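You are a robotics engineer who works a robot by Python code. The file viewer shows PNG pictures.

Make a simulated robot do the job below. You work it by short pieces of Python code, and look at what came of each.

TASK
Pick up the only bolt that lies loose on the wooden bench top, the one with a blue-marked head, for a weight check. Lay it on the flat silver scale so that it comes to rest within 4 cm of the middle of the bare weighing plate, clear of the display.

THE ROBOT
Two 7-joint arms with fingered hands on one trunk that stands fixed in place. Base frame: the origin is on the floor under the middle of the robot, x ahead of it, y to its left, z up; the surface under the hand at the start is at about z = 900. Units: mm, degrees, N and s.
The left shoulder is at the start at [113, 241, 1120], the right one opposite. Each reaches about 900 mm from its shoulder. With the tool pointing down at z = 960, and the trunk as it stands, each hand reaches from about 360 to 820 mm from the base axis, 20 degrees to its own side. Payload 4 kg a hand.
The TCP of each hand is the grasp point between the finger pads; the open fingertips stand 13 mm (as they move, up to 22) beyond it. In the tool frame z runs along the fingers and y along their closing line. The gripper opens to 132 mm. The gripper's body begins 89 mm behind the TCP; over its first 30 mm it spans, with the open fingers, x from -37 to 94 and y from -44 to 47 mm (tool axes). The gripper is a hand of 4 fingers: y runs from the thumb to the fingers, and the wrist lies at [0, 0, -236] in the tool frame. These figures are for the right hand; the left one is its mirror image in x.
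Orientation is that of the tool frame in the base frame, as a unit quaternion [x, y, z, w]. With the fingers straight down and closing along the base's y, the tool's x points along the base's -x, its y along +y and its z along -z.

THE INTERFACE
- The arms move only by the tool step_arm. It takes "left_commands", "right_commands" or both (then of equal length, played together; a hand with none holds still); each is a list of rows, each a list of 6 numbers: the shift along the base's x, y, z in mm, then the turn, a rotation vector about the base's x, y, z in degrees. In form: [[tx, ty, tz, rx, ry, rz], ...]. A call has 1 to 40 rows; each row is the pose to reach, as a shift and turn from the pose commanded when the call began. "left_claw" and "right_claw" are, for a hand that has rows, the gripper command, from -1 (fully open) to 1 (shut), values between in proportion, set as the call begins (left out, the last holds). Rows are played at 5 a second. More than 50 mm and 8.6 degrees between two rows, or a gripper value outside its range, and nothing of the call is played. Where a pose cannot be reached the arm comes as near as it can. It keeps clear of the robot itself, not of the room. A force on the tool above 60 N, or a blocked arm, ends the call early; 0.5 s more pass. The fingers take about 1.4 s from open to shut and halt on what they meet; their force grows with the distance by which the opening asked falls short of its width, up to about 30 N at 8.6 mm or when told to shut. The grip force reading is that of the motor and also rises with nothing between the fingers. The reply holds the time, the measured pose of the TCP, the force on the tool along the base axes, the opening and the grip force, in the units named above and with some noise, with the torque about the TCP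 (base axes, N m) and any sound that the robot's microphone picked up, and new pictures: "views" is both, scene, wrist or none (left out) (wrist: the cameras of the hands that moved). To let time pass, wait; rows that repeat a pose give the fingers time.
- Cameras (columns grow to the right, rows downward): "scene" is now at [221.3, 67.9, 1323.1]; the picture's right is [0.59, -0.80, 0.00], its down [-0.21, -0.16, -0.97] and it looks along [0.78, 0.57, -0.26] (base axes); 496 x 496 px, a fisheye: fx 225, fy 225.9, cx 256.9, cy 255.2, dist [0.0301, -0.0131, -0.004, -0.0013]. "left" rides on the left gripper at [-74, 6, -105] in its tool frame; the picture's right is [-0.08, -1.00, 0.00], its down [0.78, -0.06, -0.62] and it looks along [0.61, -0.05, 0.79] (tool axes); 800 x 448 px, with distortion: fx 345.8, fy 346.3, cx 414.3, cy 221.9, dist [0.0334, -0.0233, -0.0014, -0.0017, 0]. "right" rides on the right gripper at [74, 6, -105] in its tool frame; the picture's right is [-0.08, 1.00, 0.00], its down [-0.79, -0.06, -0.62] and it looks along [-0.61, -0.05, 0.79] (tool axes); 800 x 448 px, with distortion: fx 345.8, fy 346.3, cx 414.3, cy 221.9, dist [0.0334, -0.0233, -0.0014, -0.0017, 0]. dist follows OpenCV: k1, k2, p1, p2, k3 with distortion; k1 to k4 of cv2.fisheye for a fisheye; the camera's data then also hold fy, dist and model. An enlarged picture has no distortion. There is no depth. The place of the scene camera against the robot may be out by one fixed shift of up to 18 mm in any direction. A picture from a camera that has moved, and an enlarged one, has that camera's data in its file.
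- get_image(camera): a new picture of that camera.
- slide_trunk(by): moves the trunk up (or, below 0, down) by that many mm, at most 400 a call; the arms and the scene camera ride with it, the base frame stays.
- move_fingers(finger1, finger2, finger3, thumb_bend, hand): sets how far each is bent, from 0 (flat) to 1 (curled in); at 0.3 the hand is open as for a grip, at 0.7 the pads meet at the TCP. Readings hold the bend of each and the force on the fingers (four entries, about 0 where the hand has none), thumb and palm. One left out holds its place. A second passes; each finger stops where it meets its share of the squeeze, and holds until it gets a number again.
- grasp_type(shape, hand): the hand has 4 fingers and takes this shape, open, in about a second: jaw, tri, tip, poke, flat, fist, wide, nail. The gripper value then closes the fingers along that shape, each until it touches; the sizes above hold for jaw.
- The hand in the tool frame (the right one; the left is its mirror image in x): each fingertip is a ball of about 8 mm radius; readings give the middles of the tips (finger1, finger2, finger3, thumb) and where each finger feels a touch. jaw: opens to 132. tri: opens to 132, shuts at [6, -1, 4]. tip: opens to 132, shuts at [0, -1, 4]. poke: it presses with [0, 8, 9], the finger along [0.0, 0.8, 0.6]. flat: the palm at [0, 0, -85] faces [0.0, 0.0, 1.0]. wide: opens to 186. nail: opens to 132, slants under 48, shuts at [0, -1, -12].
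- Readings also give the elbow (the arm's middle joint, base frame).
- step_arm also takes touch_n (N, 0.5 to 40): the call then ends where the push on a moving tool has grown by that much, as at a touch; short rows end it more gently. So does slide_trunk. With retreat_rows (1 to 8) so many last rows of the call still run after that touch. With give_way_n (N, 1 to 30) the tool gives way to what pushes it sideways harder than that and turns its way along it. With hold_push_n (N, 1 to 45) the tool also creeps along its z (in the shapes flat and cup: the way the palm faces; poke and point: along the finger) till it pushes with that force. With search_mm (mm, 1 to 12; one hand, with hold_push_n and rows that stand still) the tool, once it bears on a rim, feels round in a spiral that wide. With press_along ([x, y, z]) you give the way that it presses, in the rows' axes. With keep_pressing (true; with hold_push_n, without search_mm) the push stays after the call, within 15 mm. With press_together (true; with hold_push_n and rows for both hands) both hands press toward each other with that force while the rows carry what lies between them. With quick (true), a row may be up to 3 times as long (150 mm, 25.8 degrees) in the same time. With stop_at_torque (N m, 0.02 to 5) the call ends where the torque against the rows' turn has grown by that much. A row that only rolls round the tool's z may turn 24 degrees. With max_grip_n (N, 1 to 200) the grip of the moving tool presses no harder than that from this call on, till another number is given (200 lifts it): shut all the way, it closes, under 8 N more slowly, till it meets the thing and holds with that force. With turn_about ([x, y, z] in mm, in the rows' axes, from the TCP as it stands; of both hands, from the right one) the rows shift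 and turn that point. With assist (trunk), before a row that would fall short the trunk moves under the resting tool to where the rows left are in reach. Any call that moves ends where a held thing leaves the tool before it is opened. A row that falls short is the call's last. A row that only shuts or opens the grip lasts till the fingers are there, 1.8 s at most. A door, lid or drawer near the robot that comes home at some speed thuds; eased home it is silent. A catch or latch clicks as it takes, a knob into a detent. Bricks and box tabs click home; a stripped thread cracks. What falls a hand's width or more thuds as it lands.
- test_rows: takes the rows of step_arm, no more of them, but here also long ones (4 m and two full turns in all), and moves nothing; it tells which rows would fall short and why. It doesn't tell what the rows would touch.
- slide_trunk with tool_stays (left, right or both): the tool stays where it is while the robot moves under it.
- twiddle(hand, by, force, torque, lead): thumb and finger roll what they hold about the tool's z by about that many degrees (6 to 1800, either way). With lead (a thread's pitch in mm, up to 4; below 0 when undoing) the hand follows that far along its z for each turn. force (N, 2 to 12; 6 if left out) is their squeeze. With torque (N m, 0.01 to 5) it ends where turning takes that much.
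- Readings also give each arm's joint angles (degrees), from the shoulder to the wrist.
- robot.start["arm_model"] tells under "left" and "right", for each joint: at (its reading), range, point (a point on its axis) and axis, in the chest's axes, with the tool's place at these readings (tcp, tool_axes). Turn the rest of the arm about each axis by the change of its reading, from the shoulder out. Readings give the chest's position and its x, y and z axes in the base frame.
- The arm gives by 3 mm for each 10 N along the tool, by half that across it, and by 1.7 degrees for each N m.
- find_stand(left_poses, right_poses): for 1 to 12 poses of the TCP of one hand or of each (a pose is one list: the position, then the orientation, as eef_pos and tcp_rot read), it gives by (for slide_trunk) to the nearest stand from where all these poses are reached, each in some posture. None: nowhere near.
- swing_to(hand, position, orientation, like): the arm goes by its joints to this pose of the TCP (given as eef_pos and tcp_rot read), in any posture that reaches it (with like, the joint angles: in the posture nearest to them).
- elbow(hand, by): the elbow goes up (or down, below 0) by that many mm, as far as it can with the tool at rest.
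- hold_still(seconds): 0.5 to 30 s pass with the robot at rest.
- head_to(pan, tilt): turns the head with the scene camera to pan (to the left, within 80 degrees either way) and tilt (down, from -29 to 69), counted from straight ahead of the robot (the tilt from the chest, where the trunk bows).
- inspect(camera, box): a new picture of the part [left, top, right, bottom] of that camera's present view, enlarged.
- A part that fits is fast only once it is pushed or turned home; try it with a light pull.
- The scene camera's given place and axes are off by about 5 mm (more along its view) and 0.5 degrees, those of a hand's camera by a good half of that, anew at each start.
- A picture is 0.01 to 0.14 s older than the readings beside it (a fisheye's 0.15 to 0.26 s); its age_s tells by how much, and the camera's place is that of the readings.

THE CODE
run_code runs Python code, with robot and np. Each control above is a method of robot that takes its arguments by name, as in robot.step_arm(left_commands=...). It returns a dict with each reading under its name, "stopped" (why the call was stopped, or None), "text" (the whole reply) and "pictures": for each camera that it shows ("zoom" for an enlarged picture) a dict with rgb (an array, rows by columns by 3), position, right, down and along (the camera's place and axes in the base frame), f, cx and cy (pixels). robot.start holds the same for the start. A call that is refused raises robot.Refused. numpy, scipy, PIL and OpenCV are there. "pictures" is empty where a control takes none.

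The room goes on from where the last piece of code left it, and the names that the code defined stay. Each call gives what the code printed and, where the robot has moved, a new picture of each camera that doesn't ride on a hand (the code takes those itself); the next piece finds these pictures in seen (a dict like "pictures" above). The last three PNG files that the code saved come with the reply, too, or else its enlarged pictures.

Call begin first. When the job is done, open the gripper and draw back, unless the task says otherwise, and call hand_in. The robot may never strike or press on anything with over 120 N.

Request:
begin()

```text
The code runs in /workdir/runs/start0.
clock: 0.0
left_eef_pos: [470.0, 415.2, 1162.7]
left_tcp_rot: [0.0, 1.0, -0.001, 0.0]
left_contact_force: [-1.0, 0.2, -0.9]
left_torque: [0.02, 0.0, -0.01]
left_gripper_width: 131.9
left_grip_force: 0.1
left_shape: jaw
left_bend: [0.3, 0.3, 0.3, 0.3]
left_finger forces: [0.0, 0.0, 0.1, 0.0, 0.0, 0.0]
left_fingertips: [[-23.4, 73.8, 5.1], [0.1, 73.9, 4.9], [23.3, 73.8, 5.6], [0.0, -76.1, 4.1]]
left_joint angles: [169.6, -16.1, -53.2, 96.4, 29.3, -81.7, 36.5]
left_elbow: [271.3, 169.9, 1420.0]
right_eef_pos: [554.4, -15.1, 1104.1]
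right_tcp_rot: [-0.001, 1.0, 0.001, 0.0]
right_contact_force: [0.1, -1.1, -0.2]
right_torque: [-0.01, -0.01, 0.03]
right_gripper_width: 131.9
right_grip_force: 0.0
right_shape: jaw
right_bend: [0.3, 0.3, 0.3, 0.3]
right_finger forces: [0.0, 0.0, 0.0, 0.0, 0.0, 0.0]
right_fingertips: [[22.9, 73.2, 4.1], [0.1, 74.2, 4.5], [-22.4, 74.7, 5.5], [-0.2, -75.5, 4.2]]
right_joint angles: [155.6, 5.0, 51.6, 80.3, 147.3, 78.6, 140.2]
right_elbow: [342.4, -245.5, 1375.4]
trunk travel left (down, up): [-136.0, 215.0]
chest position: [92.8, 0.4, 1125.4]
chest axes: [[0.9699, 0.0, -0.2437], [0.0, 1.0, 0.0], [0.2437, 0.0, 0.9699]]
head pan, tilt: [36.5, 15.2]
at 0 s; pictures: scene
```

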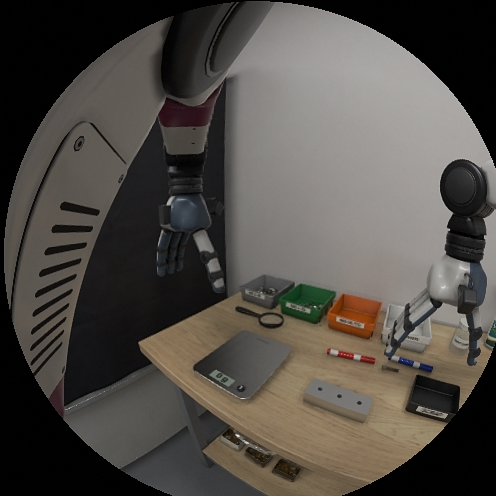

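```python
import numpy as np, cv2
from PIL import Image
def save(p,name,scale=1):
    im=Image.fromarray(p['rgb'])
    if scale!=1: im=im.resize((int(im.width*scale),int(im.height*scale)),Image.LANCZOS)
    im.save(name)
print(robot.start.keys())
print({k:v for k,v in robot.start['pictures']['scene'].items() if k!='rgb'})
r=robot.inspect(camera='scene',box=[180,260,496,496])
z0=r['pictures']['zoom']
print({k:v for k,v in z0.items() if k!='rgb'}, z0['rgb'].shape)
save(z0,'z0.png')
r=robot.get_image(camera='right'); pr0=r['pictures']['right']; save(pr0,'r0.png')
print({k:v for k,v in pr0.items() if k!='rgb'})
r=robot.get_image(camera='left'); pl0=r['pictures']['left']; save(pl0,'l0.png')
print(robot.start['arm_model'])
```

```text
dict_keys(['stopped', 'text', 'clock', 'left_eef_pos', 'left_tcp_rot', 'left_contact_force', 'left_torque', 'left_gripper_width', 'left_grip_force', 'left_shape', 'left_bend', 'left_finger forces', 'left_fingertips', 'left_joint angles', 'left_elbow', 'right_eef_pos', 'right_tcp_rot', 'right_contact_force', 'right_torque', 'right_gripper_width', 'right_grip_force', 'right_shape', 'right_bend', 'right_finger forces', 'right_fingertips', 'right_joint angles', 'right_elbow', 'trunk travel left (down, up)', 'chest position', 'chest axes', 'head pan, tilt', 'pictures', 'arm_model'])
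{'position': array([ 221.3,   67.9, 1323.1]), 'right': array([ 0.5943, -0.8043,  0.    ]), 'down': array([-0.2106, -0.1556, -0.9651]), 'along': array([ 0.7762,  0.5735, -0.2619]), 'f': 225.0, 'cx': 256.9, 'cy': 255.2, 'fy': 225.9, 'dist': array([ 0.0301, -0.0131, -0.004 , -0.0013]), 'model': 'fisheye', 'age_s': 0.176}
{'position': array([ 221.3,   67.9, 1323.1]), 'right': array([ 0.5943, -0.8043,  0.    ]), 'down': array([-0.2106, -0.1556, -0.9651]), 'along': array([ 0.7762,  0.5735, -0.2619]), 'f': 179.5, 'cx': 110.8, 'cy': 110.8, 'age_s': 0.176} (496, 496, 3)
{'position': array([ 480.3,   -8.3, 1208.5]), 'right': array([0.0751, 0.9972, 0.001 ]), 'down': array([ 0.7837, -0.0596,  0.6183]), 'along': array([ 0.6166, -0.0456, -0.786 ]), 'f': 345.8, 'cx': 414.3, 'cy': 221.9, 'fy': 346.3, 'dist': array([ 0.0334, -0.0233, -0.0014, -0.0017,  0.    ]), 'model': 'radial', 'age_s': 0.034}
{'left': {'at': [169.55, -16.09, -53.19, 96.42, 29.26, -81.68, 36.5], 'range': [[-66.0, 170.0], [-23.0, 147.0], [-147.0, 147.0], [2.0, 144.0], [-164.0, 164.0], [-115.0, 115.0], [-172.0, 172.0]], 'point': [[20.0, 170.2, 0.0], [20.0, 241.2, 0.0], [38.0, 212.7, 97.3], [99.0, 169.5, 327.6], [167.8, 244.4, 356.9], [298.4, 415.7, 357.6], [311.8, 415.7, 304.2]], 'axis': [[0.0, -1.0, 0.0], [-0.9834, 0.0, 0.1813], [-0.1742, 0.2771, -0.9449], [-0.7572, 0.5758, 0.3085], [-0.6061, -0.7954, -0.0032], [0.7796, -0.5948, 0.1958], [-0.2438, -0.0002, 0.9698]], 'slides': [False, False, False, False, False, False, False], 'tcp': [356.0, 415.7, 128.3], 'tool_axes': [[-0.9698, 0.0, -0.2438], [-0.0001, 1.0, 0.0001], [0.2438, 0.0002, -0.9698]]}, 'right': {'at': [155.61, 4.98, 51.6, 80.35, 147.32, 78.56, 140.23], 'range': [[-66.0, 170.0], [-23.0, 147.0], [-147.0, 147.0], [2.0, 144.0], [-164.0, 164.0], [-115.0, 115.0], [-172.0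, 172.0]], 'point': [[20.0, -170.2, 0.0], [20.0, -241.2, 0.0], [62.4, -250.1, 93.4], [179.2, -247.2, 305.5], [254.9, -177.2, 329.7], [395.9, -14.6, 321.1], [409.3, -14.5, 267.8]], 'axis': [[0.0, -1.0, 0.0], [0.9108, 0.0, -0.4129], [0.4113, -0.0867, 0.9073], [-0.6915, 0.6189, 0.3726], [0.6544, 0.7551, -0.0397], [-0.7472, 0.6378, -0.1869], [0.2434, 0.0009, -0.9699]], 'slides': [False, False, False, False, False, False, False], 'tcp': [453.4, -14.4, 91.9], 'tool_axes': [[-0.9699, -0.0026, -0.2434], [-0.0027, 1.0, 0.0002], [0.2434, 0.0009, -0.9699]]}}
at 0 s; pictures: z0.png, r0.png, l0.png
```

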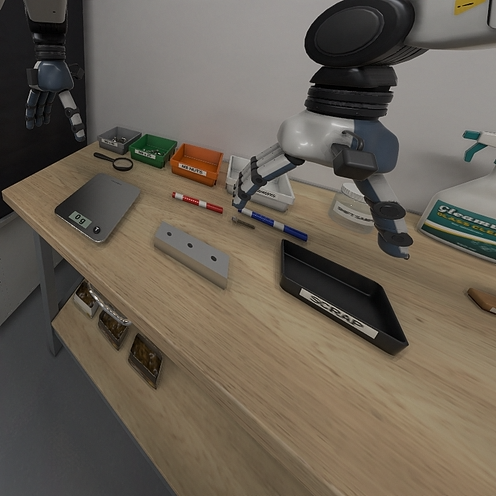

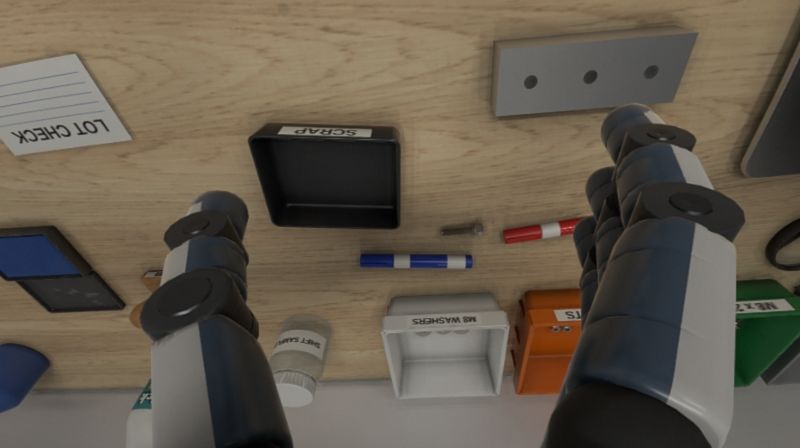

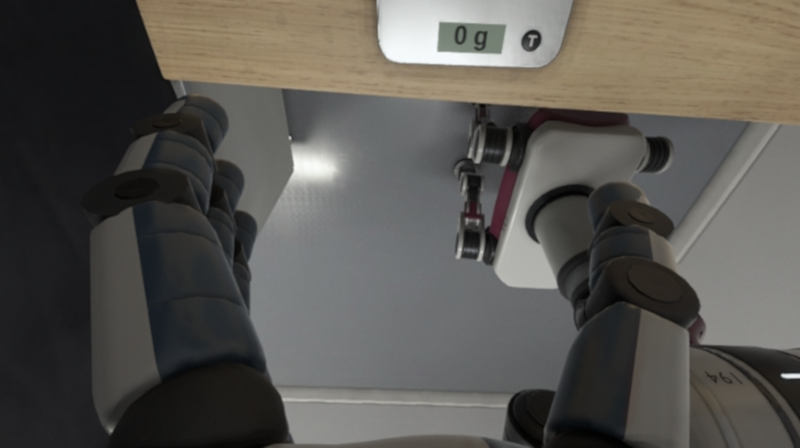

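```python
r=robot.inspect(camera='right',box=[412,195,522,275]); zr=r['pictures']['zoom']; save(zr,'zr.png')
print({k:v for k,v in zr.items() if k!='rgb'}, zr['rgb'].shape)
r=robot.head_to(pan=22,tilt=42); s1=r['pictures']['scene']; save(s1,'s1.png',2)
print({k:v for k,v in s1.items() if k!='rgb'})
```

```text
{'position': array([ 480.3,   -8.3, 1208.5]), 'right': array([0.0751, 0.9972, 0.001 ]), 'down': array([ 0.7837, -0.0596,  0.6183]), 'along': array([ 0.6166, -0.0456, -0.786 ]), 'f': 1939.8, 'cx': 104.5, 'cy': 150.7, 'age_s': 0.034} (448, 800, 3)
{'position': array([ 221.8,   37.5, 1272. ]), 'right': array([ 0.3761, -0.9266,  0.    ]), 'down': array([-0.6204, -0.2518, -0.7427]), 'along': array([ 0.6882,  0.2793, -0.6696]), 'f': 225.0, 'cx': 256.9, 'cy': 255.2, 'fy': 225.9, 'dist': array([ 0.0301, -0.0131, -0.004 , -0.0013]), 'model': 'fisheye', 'age_s': 0.189}
at 1 s; pictures: scene, zr.png, s1.png
```

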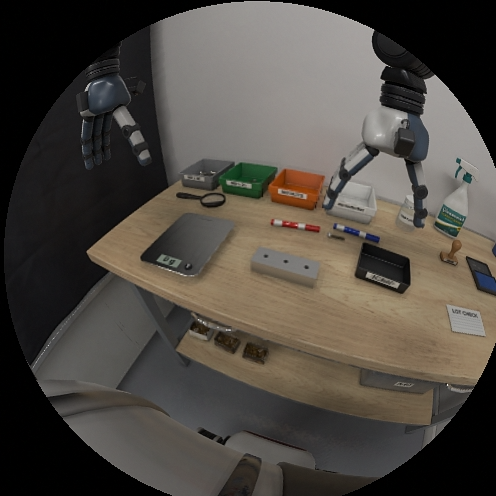

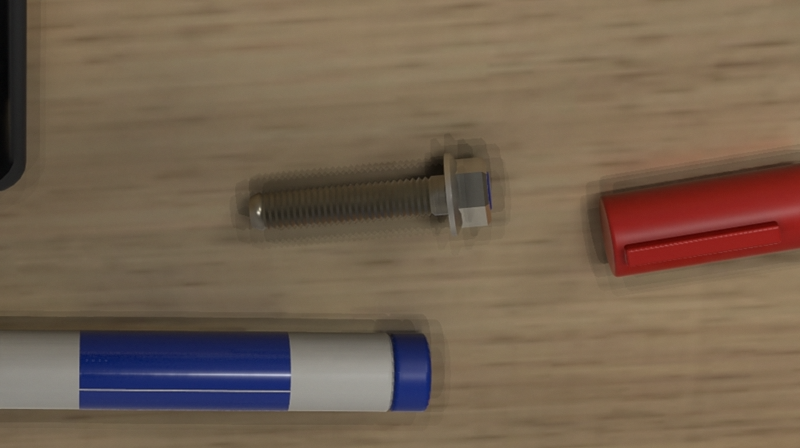

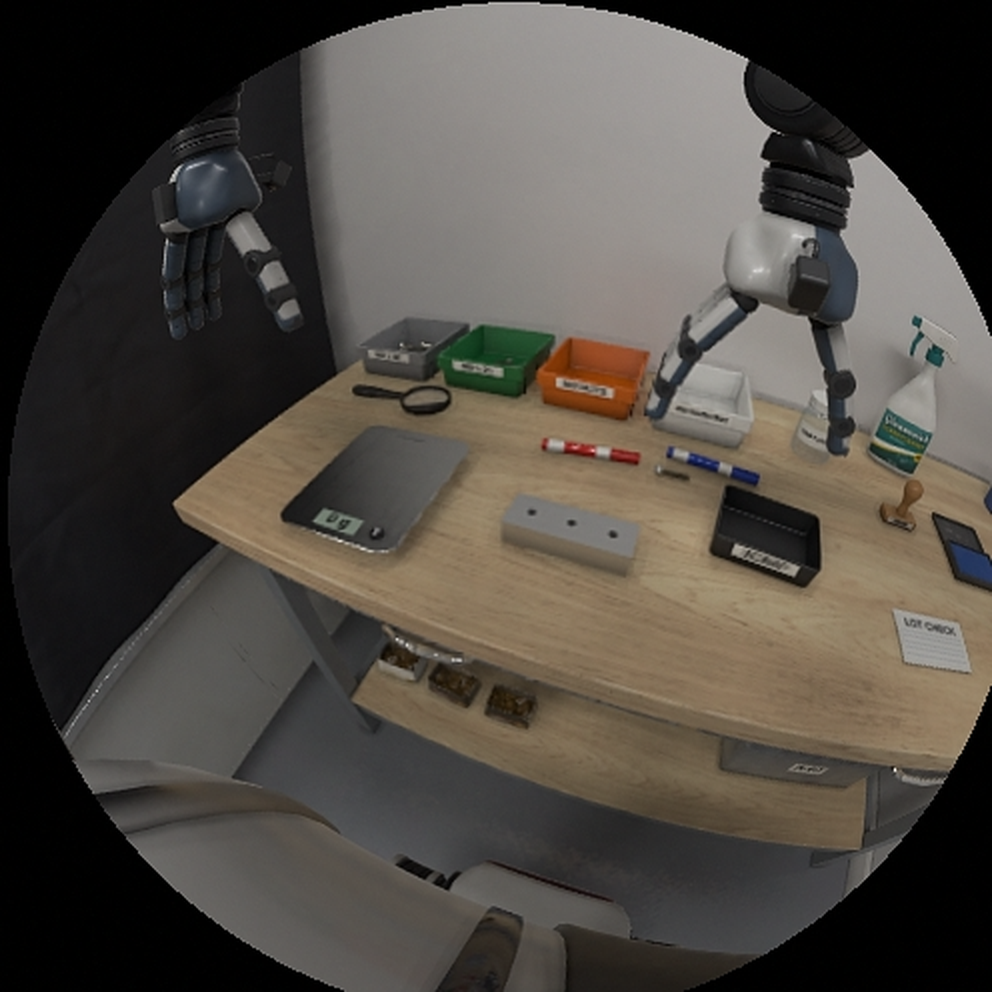

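```python
from scipy.spatial.transform import Rotation as Rot
np.set_printoptions(precision=1,suppress=True)
def ray(p,u,v):
    f=p['f']; fy=p.get('fy',f)
    K=np.array([[f,0,p['cx']],[0,fy,p['cy']],[0,0,1.]])
    pt=np.array([[[u,v]]],float)
    m=p.get('model')
    if m=='fisheye':
        n=cv2.fisheye.undistortPoints(pt,K,np.array(p['dist'],float))[0,0]
    elif m=='radial':
        n=cv2.undistortPoints(pt,K,np.array(p['dist'],float))[0,0]
    else:
        n=np.array([(u-p['cx'])/f,(v-p['cy'])/fy])
    d=n[0]*np.array(p['right'])+n[1]*np.array(p['down'])+np.array(p['along'])
    return np.array(p['position'],float),d/np.linalg.norm(d)
def onz(p,u,v,z):
    o,d=ray(p,u,v); return o+d*(z-o[2])/d[2]
def tri(*rs):
    A=np.zeros((3,3));b=np.zeros(3)
    for o,d in rs:
        M=np.eye(3)-np.outer(d,d);A+=M;b+=M@o
    x=np.linalg.solve(A,b)
    return x,[float(np.linalg.norm(np.cross(x-o,d))) for o,d in rs]
def proj(p,X):
    X=np.array(X,float)-p['position']
    c=np.array([X@p['right'],X@p['down'],X@p['along']])
    f=p['f']; fy=p.get('fy',f)
    K=np.array([[f,0,p['cx']],[0,fy,p['cy']],[0,0,1.]])
    m=p.get('model')
    if m=='fisheye':
        return cv2.fisheye.projectPoints(c.reshape(1,1,3),np.zeros(3),np.zeros(3),K,np.array(p['dist'],float))[0].ravel()
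    if m=='radial':
        return cv2.projectPoints(c.reshape(1,1,3),np.zeros(3),np.zeros(3),K,np.array(p['dist'],float))[0].ravel()
    return np.array([f*c[0]/c[2]+p['cx'],fy*c[1]/c[2]+p['cy']])
for n,(u,v),z in [('tip',(250,210),904),('headtop',(490,191),907),('flange a',(447,153),908),('flange b',(453,232),908),('shank a',(350,184),904),('shank b',(352,221),904),('blue end',(430,371),908),('blue edge',(390,331),908),('blue edge2',(390,410),908),('red end',(608,235),908),('tray',(25,170),930)]:
    print(n,onz(zr,u,v,z))
print('blue other end',onz(pr0,361,261,908))
print('tray corners',onz(pr0,399,227,900),onz(pr0,399,142,930))
for u,v in [(370,425),(468,440),(390,550),(280,515),(338,522),(378,532)]:
    print('scale',onz(s1,u/2,v/2,915))
print('bolt',onz(s1,659/2,470/2,907),onz(s1,688/2,477/2,904))
print(tri(ray(s1,659/2,470/2),ray(zr,470,192)))
print('left cam',[onz(pl0,u,v,915) for u,v in [(380,62),(555,66),(472,38),(531,41)]])
print(tri(ray(s1,378/2,532/2),ray(pl0,531,41)))
```

```text
tip [736.8   2.6 904. ]
headtop [733.   50.7 907. ]
flange a [721.7  41.6 908. ]
flange b [742.5  43.5 908. ]
shank a [731.5  23.  904. ]
shank b [741.4  23.4 904. ]
blue end [781.9  40.  908. ]
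blue edge [769.3  31.2 908. ]
blue edge2 [793.3  31.5 908. ]
red end [745.7  75.1 908. ]
tray [702.2 -39.4 930. ]
blue other end [771.2 -94.6 908. ]
tray corners [728.4 -44.3 900. ] [610.2 -31.  930. ]
scale [689.5 473.1 915. ]
scale [704.5 305.1 915. ]
scale [476.9 288.7 915. ]
scale [468.3 459.9 915. ]
scale [489.6 375.2 915. ]
scale [495.2 318.  915. ]
bolt [751.1  33.2 907. ] [756.6  -9.3 904. ]
(array([699.3,  36.6, 944.7]), [3.3816443000840675, 3.381644300083946])
left cam [array([457. , 447.2, 915. ]), array([466. , 279.8, 915. ]), array([483.8, 363.4, 915. ]), array([485.4, 308.9, 915. ])]
(array([487.5, 311.2, 924.2]), [0.8153522478935233, 0.8153522478935429])
at 1 s; pictures: none, as the robot has not moved
```

```python
R0=Rot.from_quat([0,1,0,0])
def q(yaw): return (Rot.from_euler('z',yaw,degrees=True)*R0).as_quat().tolist()
for hand in ['left','right']:
  for yaw in [-90,90]:
    for nm,ps in [('bolt',[[735,28,890],[735,28,1000]]),('both',[[735,28,890],[735,28,1000],[600,375,915],[600,375,1000]])]:
        try:
            r=robot.find_stand(**{hand+'_poses':[p+q(yaw) for p in ps]})
            print(hand,yaw,nm,r['text'])
        except Exception as e: print(hand,yaw,nm,'ERR',e)
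r=robot.grasp_type(shape='nail',hand='left'); print(r['text'])
```

```text
left -90 bolt by: None
left -90 both by: None
left 90 bolt by: None
left 90 both by: None
right -90 bolt by: None
right -90 both by: None
right 90 bolt by: None
right 90 both by: None
clock: 2.2
left_eef_pos: [470.0, 415.2, 1162.7]
left_tcp_rot: [0.0, 1.0, -0.001, 0.0]
left_contact_force: [0.7, -0.1, 0.2]
left_torque: [-0.02, -0.04, 0.0]
left_gripper_width: 131.9
left_grip_force: 0.1
left_shape: nail
left_bend: [0.01, 0.3, 0.01, 0.25]
left_finger forces: [0.0, 0.0, 0.1, 0.0, 0.0, 0.0]
left_fingertips: [[-22.7, 101.9, -12.3], [0.1, 73.9, 4.9], [23.0, 102.7, -12.1], [0.3, -76.6, 2.9]]
left_joint angles: [169.6, -16.1, -53.2, 96.4, 29.3, -81.7, 36.5]
left_elbow: [271.3, 169.9, 1420.0]
right_eef_pos: [554.5, -15.1, 1104.1]
right_tcp_rot: [-0.001, 1.0, 0.001, 0.0]
right_contact_force: [-1.1, -1.1, -0.5]
right_torque: [0.01, 0.01, -0.02]
right_gripper_width: 131.9
right_grip_force: 0.1
right_shape: jaw
right_bend: [0.3, 0.3, 0.3, 0.3]
right_finger forces: [0.0, 0.0, 0.0, 0.0, 0.1, 0.0]
right_fingertips: [[22.9, 73.2, 4.1], [0.1, 74.2, 4.5], [-22.4, 74.7, 5.5], [-0.2, -75.5, 4.2]]
right_joint angles: [155.6, 5.0, 51.6, 80.3, 147.3, 78.6, 140.2]
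right_elbow: [342.4, -245.5, 1375.4]
trunk travel left (down, up): [-136.0, 215.0]
chest position: [92.9, 0.4, 1125.4]
chest axes: [[0.9699, 0.0, -0.2437], [0.0, 1.0, 0.0], [0.2437, 0.0, 0.9699]]
head pan, tilt: [22.1, 42.0]
at 2 s; pictures: scene
```

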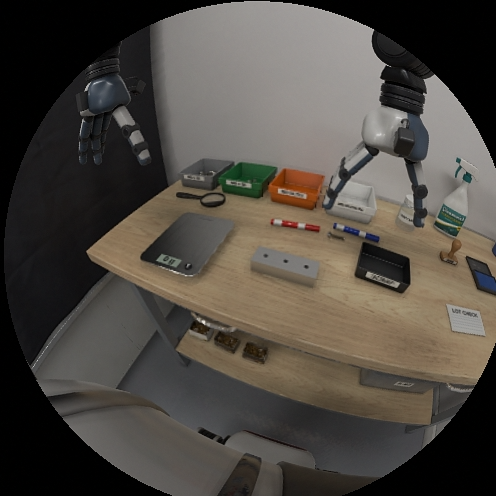

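```python
for hand in ['left','right']:
  for yaw in [-90,0,90]:
    out=[]
    for p in [[735,28,895],[735,28,915],[735,28,960],[735,28,1000],[700,28,910],[600,375,930],[600,375,1000]]:
        r=robot.find_stand(**{hand+'_poses':[p+q(yaw)]})
        out.append(r['text'])
    print(hand,yaw,out)
for yaw in [-90,90]:
    r=robot.test_rows(left_commands=[[130,-40,-100,0,0,yaw],[265,-387,-160,0,0,yaw],[265,-387,-260,0,0,yaw]]); print(r['text'])
    r=robot.test_rows(right_commands=[[100,40,-50,0,0,yaw],[180,43,-100,0,0,yaw],[180,43,-200,0,0,yaw]]); print(r['text'])
```

```text
left -90 ['by: None', 'by: -100.0', 'by: None', 'by: None', 'by: 0.0', 'by: 0.0', 'by: 0.0']
left 0 ['by: None', 'by: -100.0', 'by: None', 'by: None', 'by: 0.0', 'by: 0.0', 'by: 0.0']
left 90 ['by: None', 'by: -100.0', 'by: None', 'by: None', 'by: 0.0', 'by: 0.0', 'by: 0.0']
right -90 ['by: -100.0', 'by: -100.0', 'by: None', 'by: None', 'by: -100.0', 'by: None', 'by: None']
right 0 ['by: -100.0', 'by: -100.0', 'by: None', 'by: None', 'by: -100.0', 'by: None', 'by: None']
right 90 ['by: -100.0', 'by: -100.0', 'by: None', 'by: None', 'by: -100.0', 'by: None', 'by: None']
left hand would fall short: row 2 (row 2: the arm would meet the robot's body; short by 45.0 mm and 0.0 degrees; another posture of the arm reaches the last pose; with assist the robot looks for a place from which the rows are in reach)
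left fingertips at the last pose, as now bent (base frame): [[837.0, 6.0, 915.0], [809.0, 29.0, 898.0], [837.0, 52.0, 915.0], [659.0, 29.0, 899.0]]
right hand would fall short: row 1, 2, 3 (row 1: joint 5, 7 at its end (1 is at the shoulder); short by 56.0 mm and 44.0 degrees; the last pose is in reach with the trunk moved by -50.0 mm; with assist the robot looks for a place from which the rows are in reach)
right fingertips at the last pose, as now bent (base frame): [[809.0, 52.0, 899.0], [809.0, 29.0, 899.0], [810.0, 6.0, 899.0], [660.0, 28.0, 900.0]]
left hand would fall short: row 2, 3 (row 2: the arm would meet the robot's body; short by 378.0 mm and 0.0 degrees; another posture of the arm reaches the last pose; with assist the robot looks for a place from which the rows are in reach)
left fingertips at the last pose, as now bent (base frame): [[633.0, 52.0, 915.0], [661.0, 29.0, 898.0], [633.0, 6.0, 915.0], [811.0, 29.0, 899.0]]
right hand would fall short: row 2, 3 (row 2: the arm is stretched; short by 44.0 mm and 0.0 degrees; the last pose is in reach with the trunk moved by -50.0 mm; with assist the robot looks for a place from which the rows are in reach)
right fingertips at the last pose, as now bent (base frame): [[662.0, 5.0, 899.0], [661.0, 28.0, 899.0], [661.0, 51.0, 899.0], [810.0, 29.0, 900.0]]
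at 2 s; pictures: scene
```

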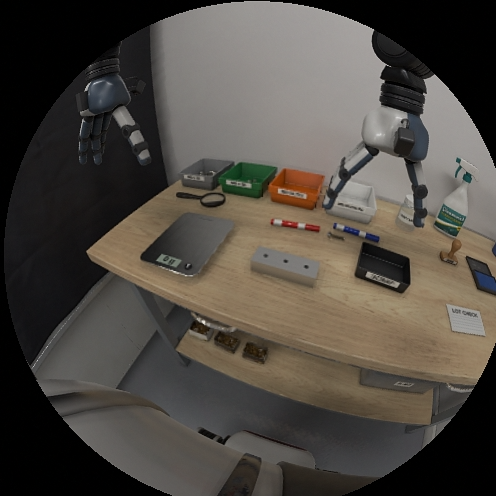

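```python
def brief(r,h):
    print('stopped',r['stopped'],'| pos',np.array(r[h+'_eef_pos']),'q',np.round(r[h+'_tcp_rot'],3).tolist(),'F',r[h+'_contact_force'],'w',r[h+'_gripper_width'],'gf',r[h+'_grip_force'])
    print('   joints',r[h+'_joint angles'],'elbow',r[h+'_elbow'],'chest',r['chest position'])
def line(d,rot=(0,0,0),step=30,rstep=6,hold=0):
    d=np.array(d,float);rot=np.array(rot,float)
    n=int(max(1,np.ceil(np.linalg.norm(d)/step),np.ceil(np.linalg.norm(rot)/rstep)))
    rows=[np.r_[d*(i+1)/n,rot*(i+1)/n].tolist() for i in range(n)]
    return rows+[rows[-1]]*hold
rows=line([-40,-170,0],hold=2)
print(robot.test_rows(right_commands=rows)['text'])
r=robot.step_arm(right_commands=rows,views='wrist'); brief(r,'right')
pr1=robot.get_image(camera='right')['pictures']['right']; save(pr1,'r1.png')
u,v=proj(pr1,[735,25,905]); print(u,v)
zr1=robot.inspect(camera='right',box=[int(u-60),int(v-34),int(u+60),int(v+34)])['pictures']['zoom']; save(zr1,'zr1.png')
```

```text
every row is in reach
right fingertips at the last pose, as now bent (base frame): [[492.0, -110.0, 1099.0], [515.0, -110.0, 1099.0], [538.0, -110.0, 1099.0], [516.0, -259.0, 1100.0]]
stopped None | pos [ 516.2 -183.9 1102.6] q [-0.002, 1.0, 0.001, 0.0] F [0.6, 0.2, 0.0] w 131.9 gf 0.0
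   joints [157.3, 35.5, 56.4, 102.2, 130.7, 85.2, 141.9] elbow [302.8, -421.3, 1345.9] chest [92.7, 0.4, 1125.4]
602.8135781233094 250.3023032399471
at 5 s; pictures: scene, r1.png, zr1.png
```

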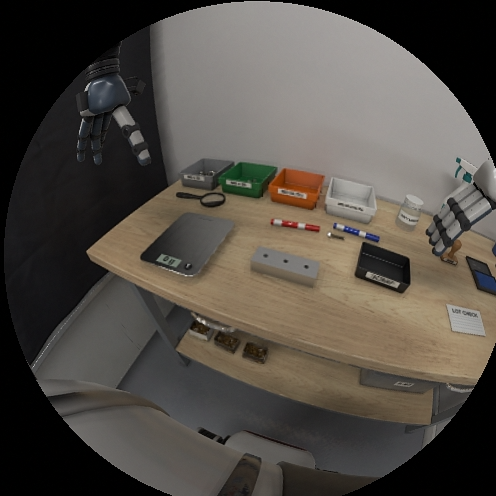

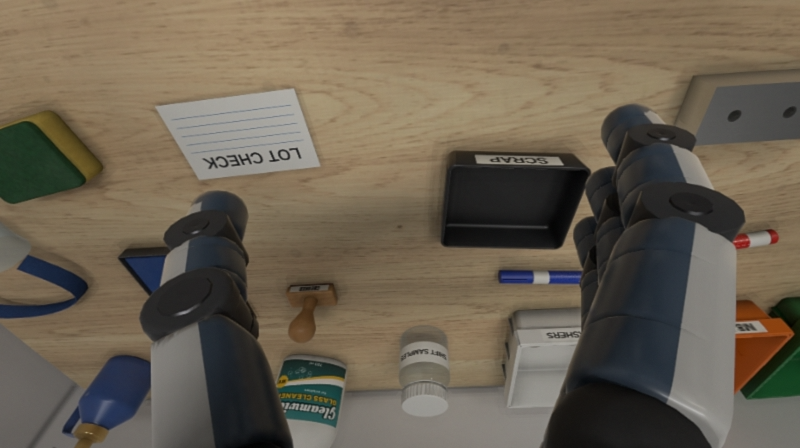

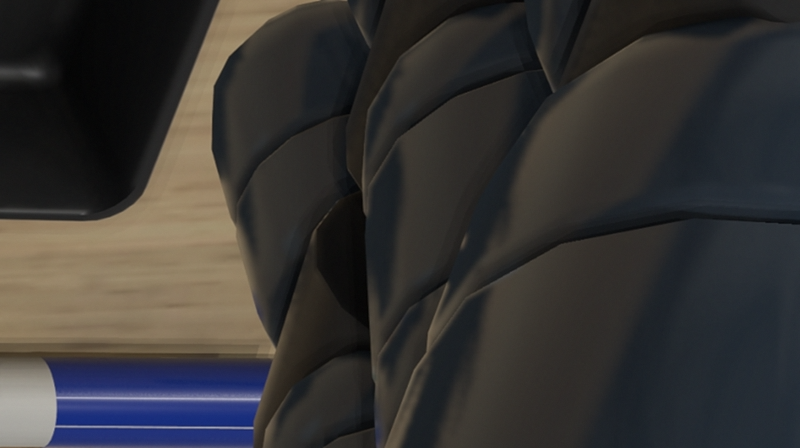

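```python
print('paper c1',tri(ray(pr0,76,54),ray(pr1,294,88)))
print('paper c2',tri(ray(pr0,132,139),ray(pr1,320,166)))
print('paper c3',tri(ray(pr0,15,155),ray(pr1,199,180)))
print('blue end',tri(ray(pr0,361,261),ray(pr1,499,277)))
print('hole',tri(ray(pr0,531,82),ray(pr1,734,116)))
rows=line([-30,-130,30],hold=1)
print(robot.test_rows(right_commands=rows)['text'])
r=robot.step_arm(right_commands=rows); brief(r,'right')
for c in [0.3,0.55,0.7,0.8,1.0]:
    r=robot.step_arm(left_commands=[[0]*6]*5,left_claw=c)
    print(c,r['left_gripper_width'],r['left_fingertips'],r['left_bend'],r['left_grip_force'])
r=robot.step_arm(left_commands=[[0]*6]*5,left_claw=0.65)
print(r['left_gripper_width'],r['left_fingertips'],r['left_bend'])
save(robot.get_image(camera='left')['pictures']['left'],'l1.png')
zz=robot.inspect(camera='scene',box=[50,50,190,190])['pictures']['zoom']; save(zz,'zz.png')
```

```text
paper c1 (array([ 527.6, -286.9,  899.9]), [1.2145845309888557, 1.2145845309885241])
paper c2 (array([ 602.5, -282.9,  900.5]), [0.7669188430602148, 0.766918843060323])
paper c3 (array([ 610.2, -409.4,  899.4]), [0.5774156642756565, 0.577415664275674])
blue end (array([770. , -94.3, 907.9]), [0.9047735546323064, 0.9047735546323744])
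hole (array([567.3,  75.8, 931.1]), [0.940466287875615, 0.9404662878756505])
every row is in reach
right fingertips at the last pose, as now bent (base frame): [[462.0, -240.0, 1129.0], [485.0, -240.0, 1129.0], [508.0, -240.0, 1129.0], [486.0, -389.0, 1130.0]]
stopped None | pos [ 485.6 -313.8 1133.7] q [-0.001, 1.0, 0.001, 0.0] F [0.2, -0.2, -0.1] w 131.9 gf 0.0
   joints [159.8, 55.5, 60.5, 104.1, 122.9, 101.1, 133.6] elbow [247.5, -506.4, 1291.0] chest [91.3, -0.8, 1126.7]
0.3 47.7 [[-22.9, 100.2, -11.4], [-0.2, 30.9, -10.6], [23.0, 102.7, -12.1], [0.4, -32.9, -12.1]] [0.02, 0.6, 0.01, 0.42] 0.1
0.55 30.1 [[-22.7, 102.7, -11.7], [0.3, 23.0, -10.9], [22.2, 102.4, -12.8], [-0.1, -24.8, -13.3]] [0.01, 0.66, 0.02, 0.5] 0.0
0.7 19.2 [[-22.7, 103.3, -13.4], [0.3, 17.8, -11.3], [22.8, 100.9, -11.0], [0.3, -20.3, -11.6]] [0.01, 0.7, 0.02, 0.53] 0.2
0.8 12.5 [[-23.2, 101.5, -11.4], [-0.4, 14.3, -10.2], [23.0, 97.7, -7.3], [0.4, -15.6, -12.6]] [0.02, 0.72, 0.05, 0.56] 0.1
1.0 0.0 [[-23.5, 89.0, 0.0], [-0.3, 3.3, -11.9], [23.1, 88.7, -0.2], [0.4, -7.3, -14.5]] [0.16, 0.77, 0.15, 0.89] 30.5
22.3 [[-23.3, 101.6, -12.2], [0.0, 20.1, -11.0], [23.3, 103.2, -12.0], [-0.1, -20.8, -13.3]] [0.01, 0.69, 0.0, 0.51]
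at 19 s; pictures: scene, l1.png, zz.png
```

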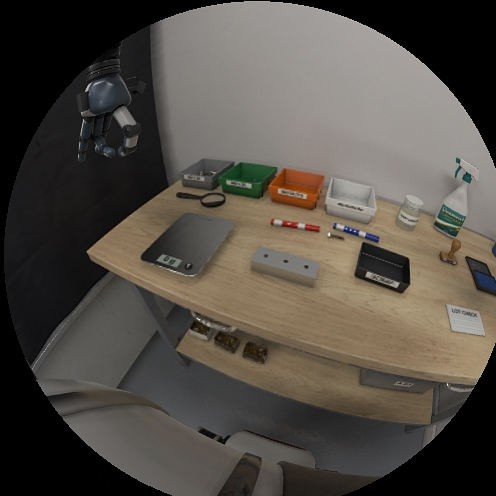

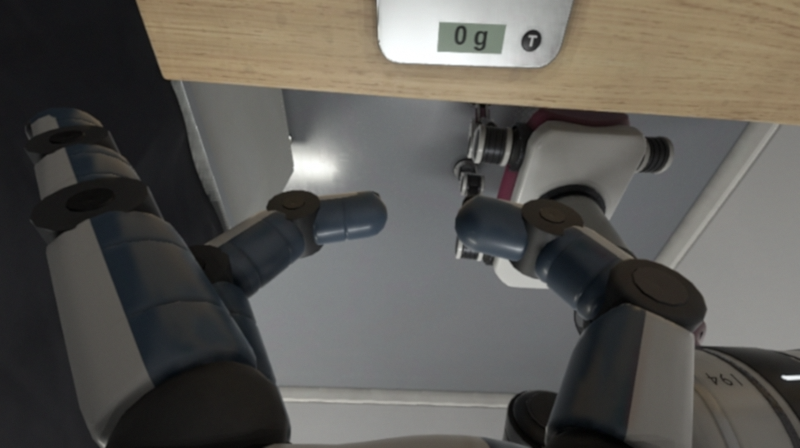

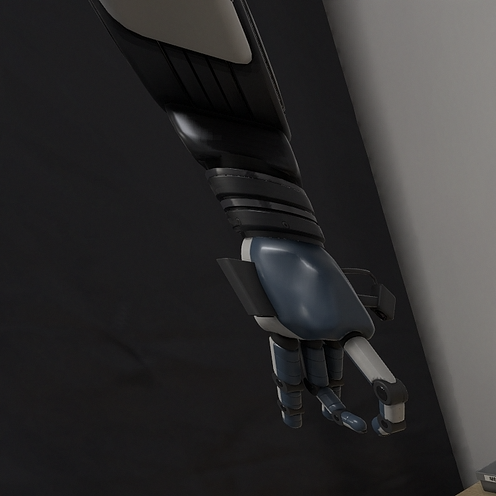

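```python
print('white bin front',onz(pr0,392,297,900),onz(pr0,493,294,900),'rim',onz(pr0,383,318,950),onz(pr0,507,313,950))
print('block',[onz(pr0,u,v,931) for u,v in [(498,47),(496,116),(672,101),(697,33)]])
r=robot.head_to(pan=50,tilt=20)
pn=r['pictures']['scene']
u,v=proj(pn,[470,420,1190]);
zn=robot.inspect(camera='scene',box=[int(u-42),int(v-42),int(u+42),int(v+42)])['pictures']['zoom']; save(zn,'zn.png',1.5)
r=robot.grasp_type(shape='tip',hand='left')
for c in [0.5,0.75,0.85,0.68]:
    r=robot.step_arm(left_commands=[[0]*6]*5,left_claw=c)
    print(c,r['left_gripper_width'],r['left_fingertips'],r['left_bend'],r['left_grip_force'])
zt=robot.inspect(camera='scene',box=[int(u-42),int(v-42),int(u+42),int(v+42)])['pictures']['zoom']; save(zt,'zt.png',1.5)
pl2=robot.get_image(camera='left')['pictures']['left']; save(pl2,'l2.png')
```

```text
white bin front [850.  -66.3 900. ] [854.3  70.9 900. ] rim [828.  -72.2 950. ] [829.7  77.  950. ]
block [array([541.8,  48.5, 931. ]), array([593.1,  50.8, 931. ]), array([592. , 189.5, 931. ]), array([543.6, 189.1, 931. ])]
0.5 32.0 [[-23.5, 101.8, -10.4], [-0.3, 25.1, 6.0], [22.8, 102.9, -12.6], [0.3, -26.5, 3.9]] [0.03, 0.6, 0.0, 0.6] 0.0
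0.75 16.4 [[-23.1, 101.1, -10.6], [-0.2, 15.7, 4.8], [22.9, 101.6, -11.6], [0.0, -18.2, 2.5]] [0.02, 0.65, 0.02, 0.65] 0.0
0.85 10.1 [[-23.1, 103.0, -12.9], [-0.5, 13.5, 5.2], [22.4, 99.5, -8.9], [-0.1, -14.2, 3.4]] [0.01, 0.67, 0.04, 0.67] 0.0
0.68 21.7 [[-23.1, 103.0, -12.9], [-0.4, 19.2, 4.7], [23.7, 98.1, -8.3], [0.0, -20.7, 3.1]] [0.01, 0.64, 0.04, 0.63] 0.0
at 29 s; pictures: scene, zn.png, zt.png, l2.png
```

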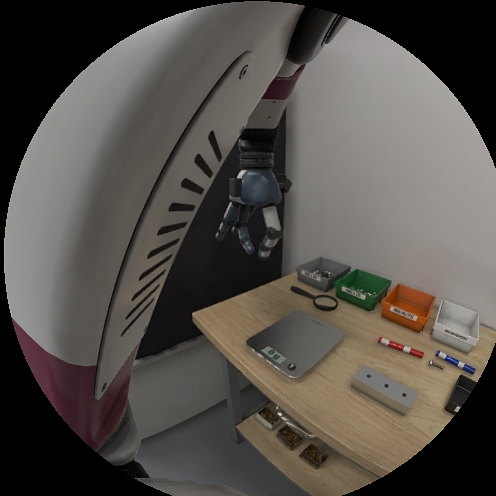

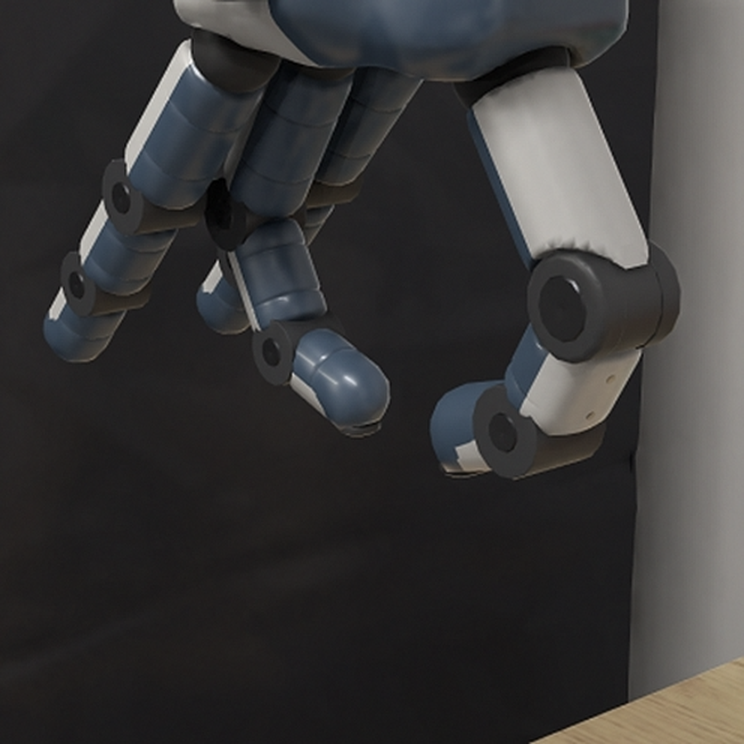

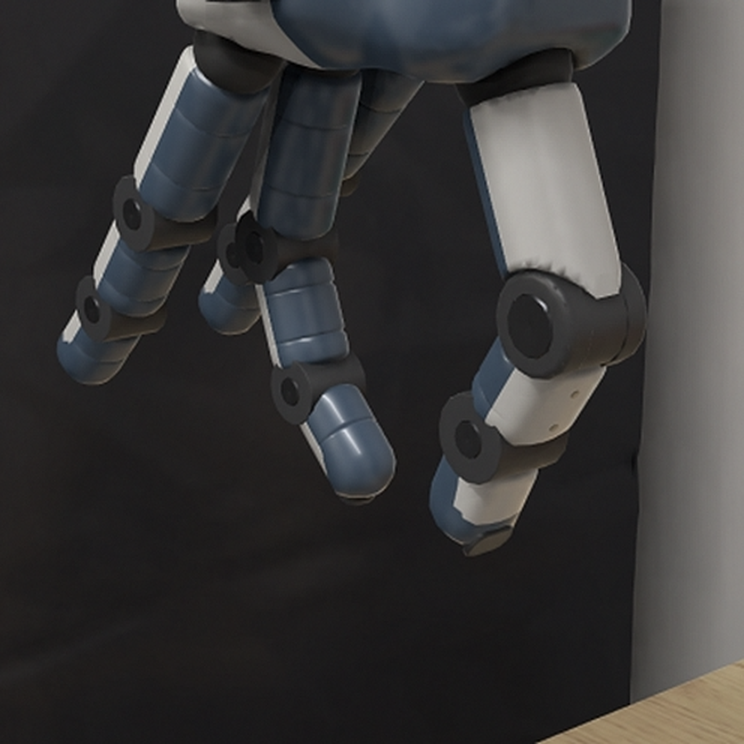

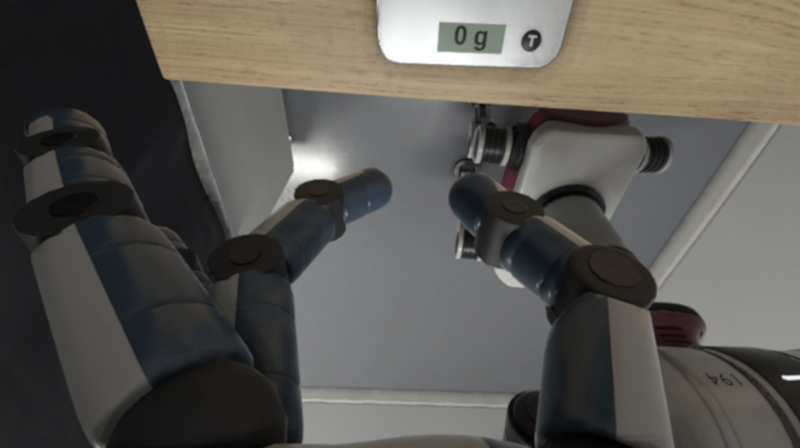

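```python
r=robot.head_to(pan=20,tilt=38)
def cur(h='left'):
    r=robot.hold_still(seconds=0.5); return r
P=np.array(r['left_eef_pos'])
for yaw in [95,-85]:
  for tgt in [[600,375,1060],[660,150,1030],[720,60,980],[735,33,940],[735,33,912]]:
    t=robot.test_rows(left_commands=[list(np.array([600,375,1060])-P)+[0,0,yaw], list(np.array(tgt)-P)+[0,0,yaw]])
    print(yaw,tgt,t['text'].split('\n')[0])
for z in [905,912,920,930,940,950,960]:
    print(z,robot.find_stand(left_poses=[[735,33,z]+q(95)])['text'])
```

```text
95 [600, 375, 1060] every row is in reach
95 [660, 150, 1030] left hand would fall short: row 2 (row 2: the arm would meet the robot's body; short by 211.0 mm and 0.0 degrees; another posture of the arm reaches the last pose; with assist the robot looks for a place from which the rows are in reach)
95 [720, 60, 980] left hand would fall short: row 2 (row 2: the arm would meet the robot's body; short by 320.0 mm and 0.0 degrees; another posture of the arm reaches the last pose; with assist the robot looks for a place from which the rows are in reach)
95 [735, 33, 940] left hand would fall short: row 2 (row 2: the arm would meet the robot's body; short by 339.0 mm and 0.0 degrees; another posture of the arm reaches the last pose; with assist the robot looks for a place from which the rows are in reach)
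95 [735, 33, 912] left hand would fall short: row 2 (row 2: the arm would meet the robot's body; short by 347.0 mm and 0.0 degrees; another posture of the arm reaches the last pose; with assist the robot looks for a place from which the rows are in reach)
-85 [600, 375, 1060] every row is in reach
-85 [660, 150, 1030] every row is in reach
-85 [720, 60, 980] left hand would fall short: row 2 (row 2: the arm would meet the robot's body; short by 10.0 mm and 0.0 degrees; another posture of the arm reaches the last pose; with assist the robot looks for a place from which the rows are in reach)
-85 [735, 33, 940] left hand would fall short: row 2 (row 2: the arm would meet the robot's body; short by 32.0 mm and 0.0 degrees; another posture of the arm reaches the last pose; with assist the robot looks for a place from which the rows are in reach)
-85 [735, 33, 912] left hand would fall short: row 2 (row 2: the arm would meet the robot's body; short by 36.0 mm and 0.0 degrees; another posture of the arm reaches the last pose; with assist the robot looks for a place from which the rows are in reach)
905 by: -100.0
912 by: -100.0
920 by: -100.0
930 by: -100.0
940 by: -100.0
950 by: -100.0
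960 by: -100.0
at 30 s; pictures: scene
```

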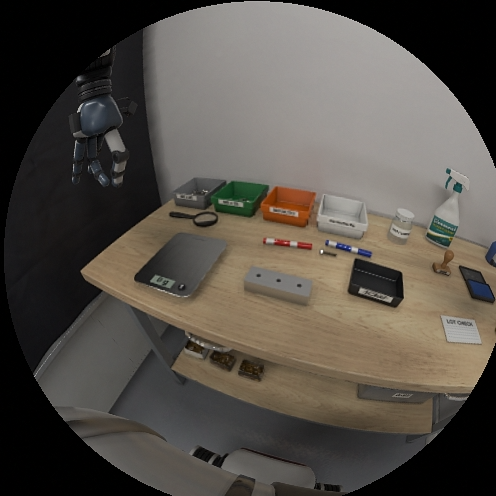

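```python
rows=line(np.array([570,430,1130])-P,(0,0,95),hold=2)
print(robot.test_rows(left_commands=rows)['text'])
r=robot.step_arm(left_commands=rows); brief(r,'left')
pl3=robot.get_image(camera='left')['pictures']['left']; save(pl3,'l3.png')
```

```text
every row is in reach
left fingertips at the last pose, as now bent (base frame): [[465.0, 445.0, 1142.0], [551.0, 429.0, 1125.0], [474.0, 399.0, 1138.0], [590.0, 432.0, 1127.0]]
stopped None | pos [ 569.6  430.2 1129.2] q [0.739, -0.674, 0.0, 0.0] F [0.0, 0.2, 0.2] w 21.7 gf 0.1
   joints [145.6, -14.8, -69.2, 77.7, 49.5, -91.7, 129.2] elbow [377.3, 181.1, 1337.7] chest [92.3, 0.1, 1125.8]
at 34 s; pictures: scene, l3.png
```

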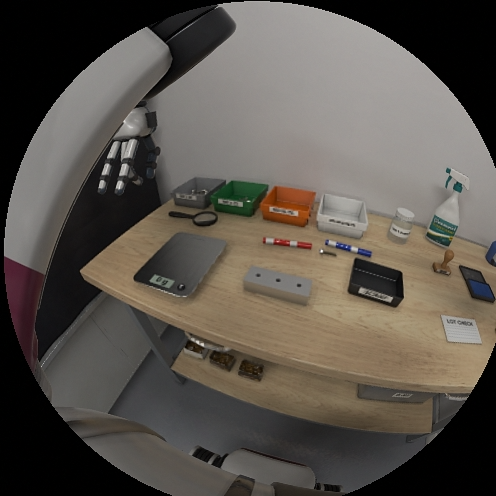

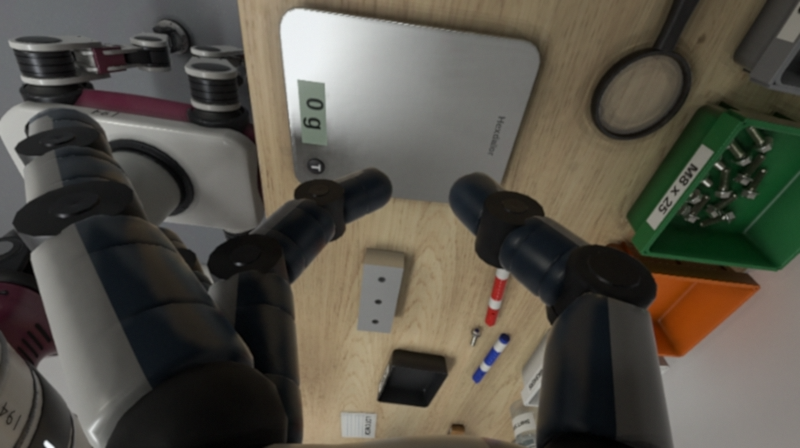

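```python
Tb,e=tri(ray(pl0,531,41),ray(pl3,316,166)); print('T button',Tb,e)
print('disp c',tri(ray(pl0,439,52),ray(pl3,298,80)),tri(ray(pl0,506,25),ray(pl3,326,144)))
zs=Tb[2]
for n,(u,v) in dict(nl=(279,7),fl=(546,42),far_mid=(522,125),far_r=(502,185),right_mid=(420,201),left_mid=(420,24),near_mid=(285,100),d1=(325,82),d2=(326,144)).items():
    print(n,onz(pl3,u,v,zs))
r=robot.elbow(hand='left',by=-80); brief(r,'left')
```

```text
T button [484.1 306.6 908. ] [0.08143120869552858, 0.08143120869546852]
disp c (array([467.5, 391.2, 903. ]), [0.030147378384440583, 0.030147378384345842]) (array([494.4, 332.7, 905.5]), [0.6116745000230419, 0.6116745000229713])
nl [456.2 447.5 908. ]
fl [678.3 460.  908. ]
far_mid [684.5 387.  908. ]
far_r [687.4 317.4 908. ]
right_mid [601.4 281.  908. ]
left_mid [570.1 455.3 908. ]
near_mid [456.1 372.4 908. ]
d1 [492.9 395.4 908. ]
d2 [494.3 334.1 908. ]
stopped None | pos [ 569.3  429.1 1128. ] q [0.737, -0.675, -0.001, 0.0] F [0.4, 0.4, -0.7] w 21.7 gf 0.0
   joints [125.8, -16.6, -99.6, 77.7, 71.8, -109.2, 119.1] elbow [422.9, 172.7, 1251.0] chest [93.5, 0.3, 1126.6]
at 35 s; pictures: scene
```

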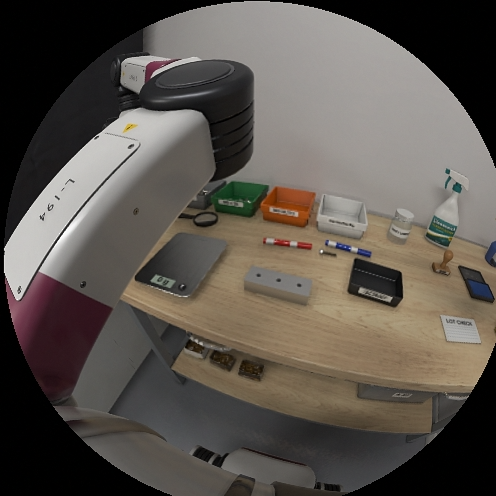

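```python
r=robot.elbow(hand='left',by=110); brief(r,'left')
from scipy.optimize import least_squares
M=robot.start['arm_model']['left']
def fk(qd,cp,ca):
    R=np.eye(3);t=np.zeros(3);pts=[]
    for i in range(7):
        a=np.array(M['axis'][i]);p=np.array(M['point'][i])
        pts.append(R@p+t)
        Ri=Rot.from_rotvec(a/np.linalg.norm(a)*np.radians(qd[i]-M['at'][i])).as_matrix()
        t=R@(p-Ri@p)+t; R=R@Ri
    C=np.array(ca).T
    tcp=C@(R@np.array(M['tcp'])+t)+cp
    Rt=C@R@np.array(M['tool_axes']).T
    return tcp,Rt,[C@p+cp for p in pts]
cp=np.array(r['chest position']);ca=r['chest axes']
tcp,Rt,pts=fk(r['left_joint angles'],cp,ca); print(tcp,np.round(Rt,2).tolist(),pts[3])
lo,hi=np.array(M['range']).T
def iks(pos,yaw,cp,ca,n=40,seed=0):
    rng=np.random.default_rng(seed);Rg=Rot.from_quat(q(yaw));out=[]
    for k in range(n):
        x0=lo+(hi-lo)*rng.random(7)
        def f(x):
            t,R,_=fk(x,cp,ca)
            return np.r_[t-pos,np.degrees((Rot.from_matrix(R)*Rg.inv()).as_rotvec())*5]
        s=least_squares(f,x0,bounds=(lo,hi),max_nfev=60)
        if s.cost<1: out.append((s.x,fk(s.x,cp,ca)[2][3],np.minimum(s.x-lo,hi-s.x).min()))
    return sorted(out,key=lambda o:-o[2])
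for pos in [[570,430,1130],[590,370,930],[660,100,980]]:
    print(pos)
    for x,e,m in iks(np.array(pos),95,cp,ca,n=25)[:10]: print('  ',x,e,round(m))
```

```text
stopped None | pos [ 569.3  429.2 1128.2] q [0.738, -0.675, -0.001, 0.0] F [-0.4, -0.2, -0.7] w 21.7 gf 0.1
   joints [150.9, -12.4, -60.6, 77.8, 42.4, -87.4, 133.2] elbow [357.0, 193.3, 1358.8] chest [94.8, 0.2, 1123.3]
[ 570.7  430.8 1127. ] [[0.09, -1.0, -0.0], [-1.0, -0.09, 0.0], [-0.0, 0.0, -1.0]] [ 359.3  193.6 1355.8]
[570, 430, 1130]
   [155.   53.   54.1  77.8 116.1 103.   23.4] [ 271.4  500.5 1282.3] 12
   [159.1  -6.7 -46.5  77.7  29.2 -81.5 141.7] [ 329.2  223.2 1387. ] 11
   [ -31.1  124.9 -115.4   77.8  -68.7 -107.1 -154.7] [ 279.2  507.2 1262.8] 8
   [ 144.3  -15.6  -72.    78.  -128.4   93.3  -52.3] [ 379.3  177.2 1328.8] 7
   [138.1  56.9  81.8  77.8 104.2 113.6  27.5] [ 293.1  512.6 1233. ] 1
   [168.6   6.6 -24.7  77.8   5.2 -76.3 158.8] [ 286.4  293.2 1412.3] 1
   [ 121.9  -15.5 -107.3   77.7 -103.2  114.5  -62.6] [ 434.1  177.4 1229. ] 1
   [169.6  40.   21.6  77.8 135.8  88.7  13.1] [ 252.9  453.4 1351.8] 0
   [ -44.2  122.8  -94.7   78.1  -77.2 -114.7 -152. ] [ 295.4  513.6 1226.8] 0
   [169.7  39.8  21.2  77.8 136.1  88.5  12.9] [ 252.8  452.4 1352.8] 0
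[590, 370, 930]
   [ 132.5   56.4   58.4   93.9  -75.2  -81.7 -142.8] [ 308.2  512.8 1204.5] 29
   [145.3  49.4  37.6  94.  115.4  71.2  33.3] [ 309.1  489.8 1256.2] 25
   [152.2  -1.2 -22.9  93.9  21.5 -48.7 153.7] [ 365.1  246.2 1354.5] 18
   [153.2   1.  -20.6  94.2  17.4 -47.6 156.5] [ 361.3  258.2 1357.9] 15
   [101.1  59.3 102.3  93.9  89.   99.7  39.4] [ 315.   521.3 1113.7] 15
   [ 148.7   -8.1  -31.1   93.9 -145.1   52.6  -35.9] [ 376.9  208.3 1338.8] 15
   [153.9   3.3 -18.1  93.9  12.6 -47.1 160.3] [ 357.9  270.7 1360.1] 12
   [ 92.6  57.8 114.3  93.9  84.6 104.7  39.1] [ 318.6  517.1 1088.9] 10
   [ -57.6  121.1 -107.1   94.   -80.9  -87.9 -141.4] [ 309.2  520.1 1173. ] 8
   [ 89.5  57.  118.8  93.9  82.8 106.7  38.9] [ 320.3  514.7 1079.1] 8
[660, 100, 980]
   [ 130.    16.1   62.4   71.2  -59.9  -80.8 -128.5] [ 424.1  310.7 1251.9] 34
   [ 126.1   18.    69.7   71.6  -66.2  -84.6 -126.2] [ 429.4  320.1 1233. ] 30
   [119.3  19.4  81.6  71.2 104.5  91.5  55.9] [ 437.6  327.1 1200.7] 24
   [117.6  19.6  84.6  71.2 102.2  93.2  56.3] [ 439.3  328.1 1192.4] 22
   [143.1   4.5  34.   71.2 148.9  67.4  38. ] [ 397.6  251.4 1314. ] 15
   [108.4  19.2 100.6  71.2  89.9 102.5  57.3] [ 446.8  326.2 1147.8] 12
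   [ 149.7  -19.7   -3.5   71.2 -161.7   64.3    8.4] [ 363.   127.3 1327.6] 2
   [ 99.   16.1 117.5  71.2  75.9 112.7  56. ] [ 451.2  310.8 1101.2] 2
   [ 149.8  -18.9   -2.2   71.2 -163.3   64.     9.4] [ 363.9  131.5 1328.8] 1
at 37 s; pictures: scene
```

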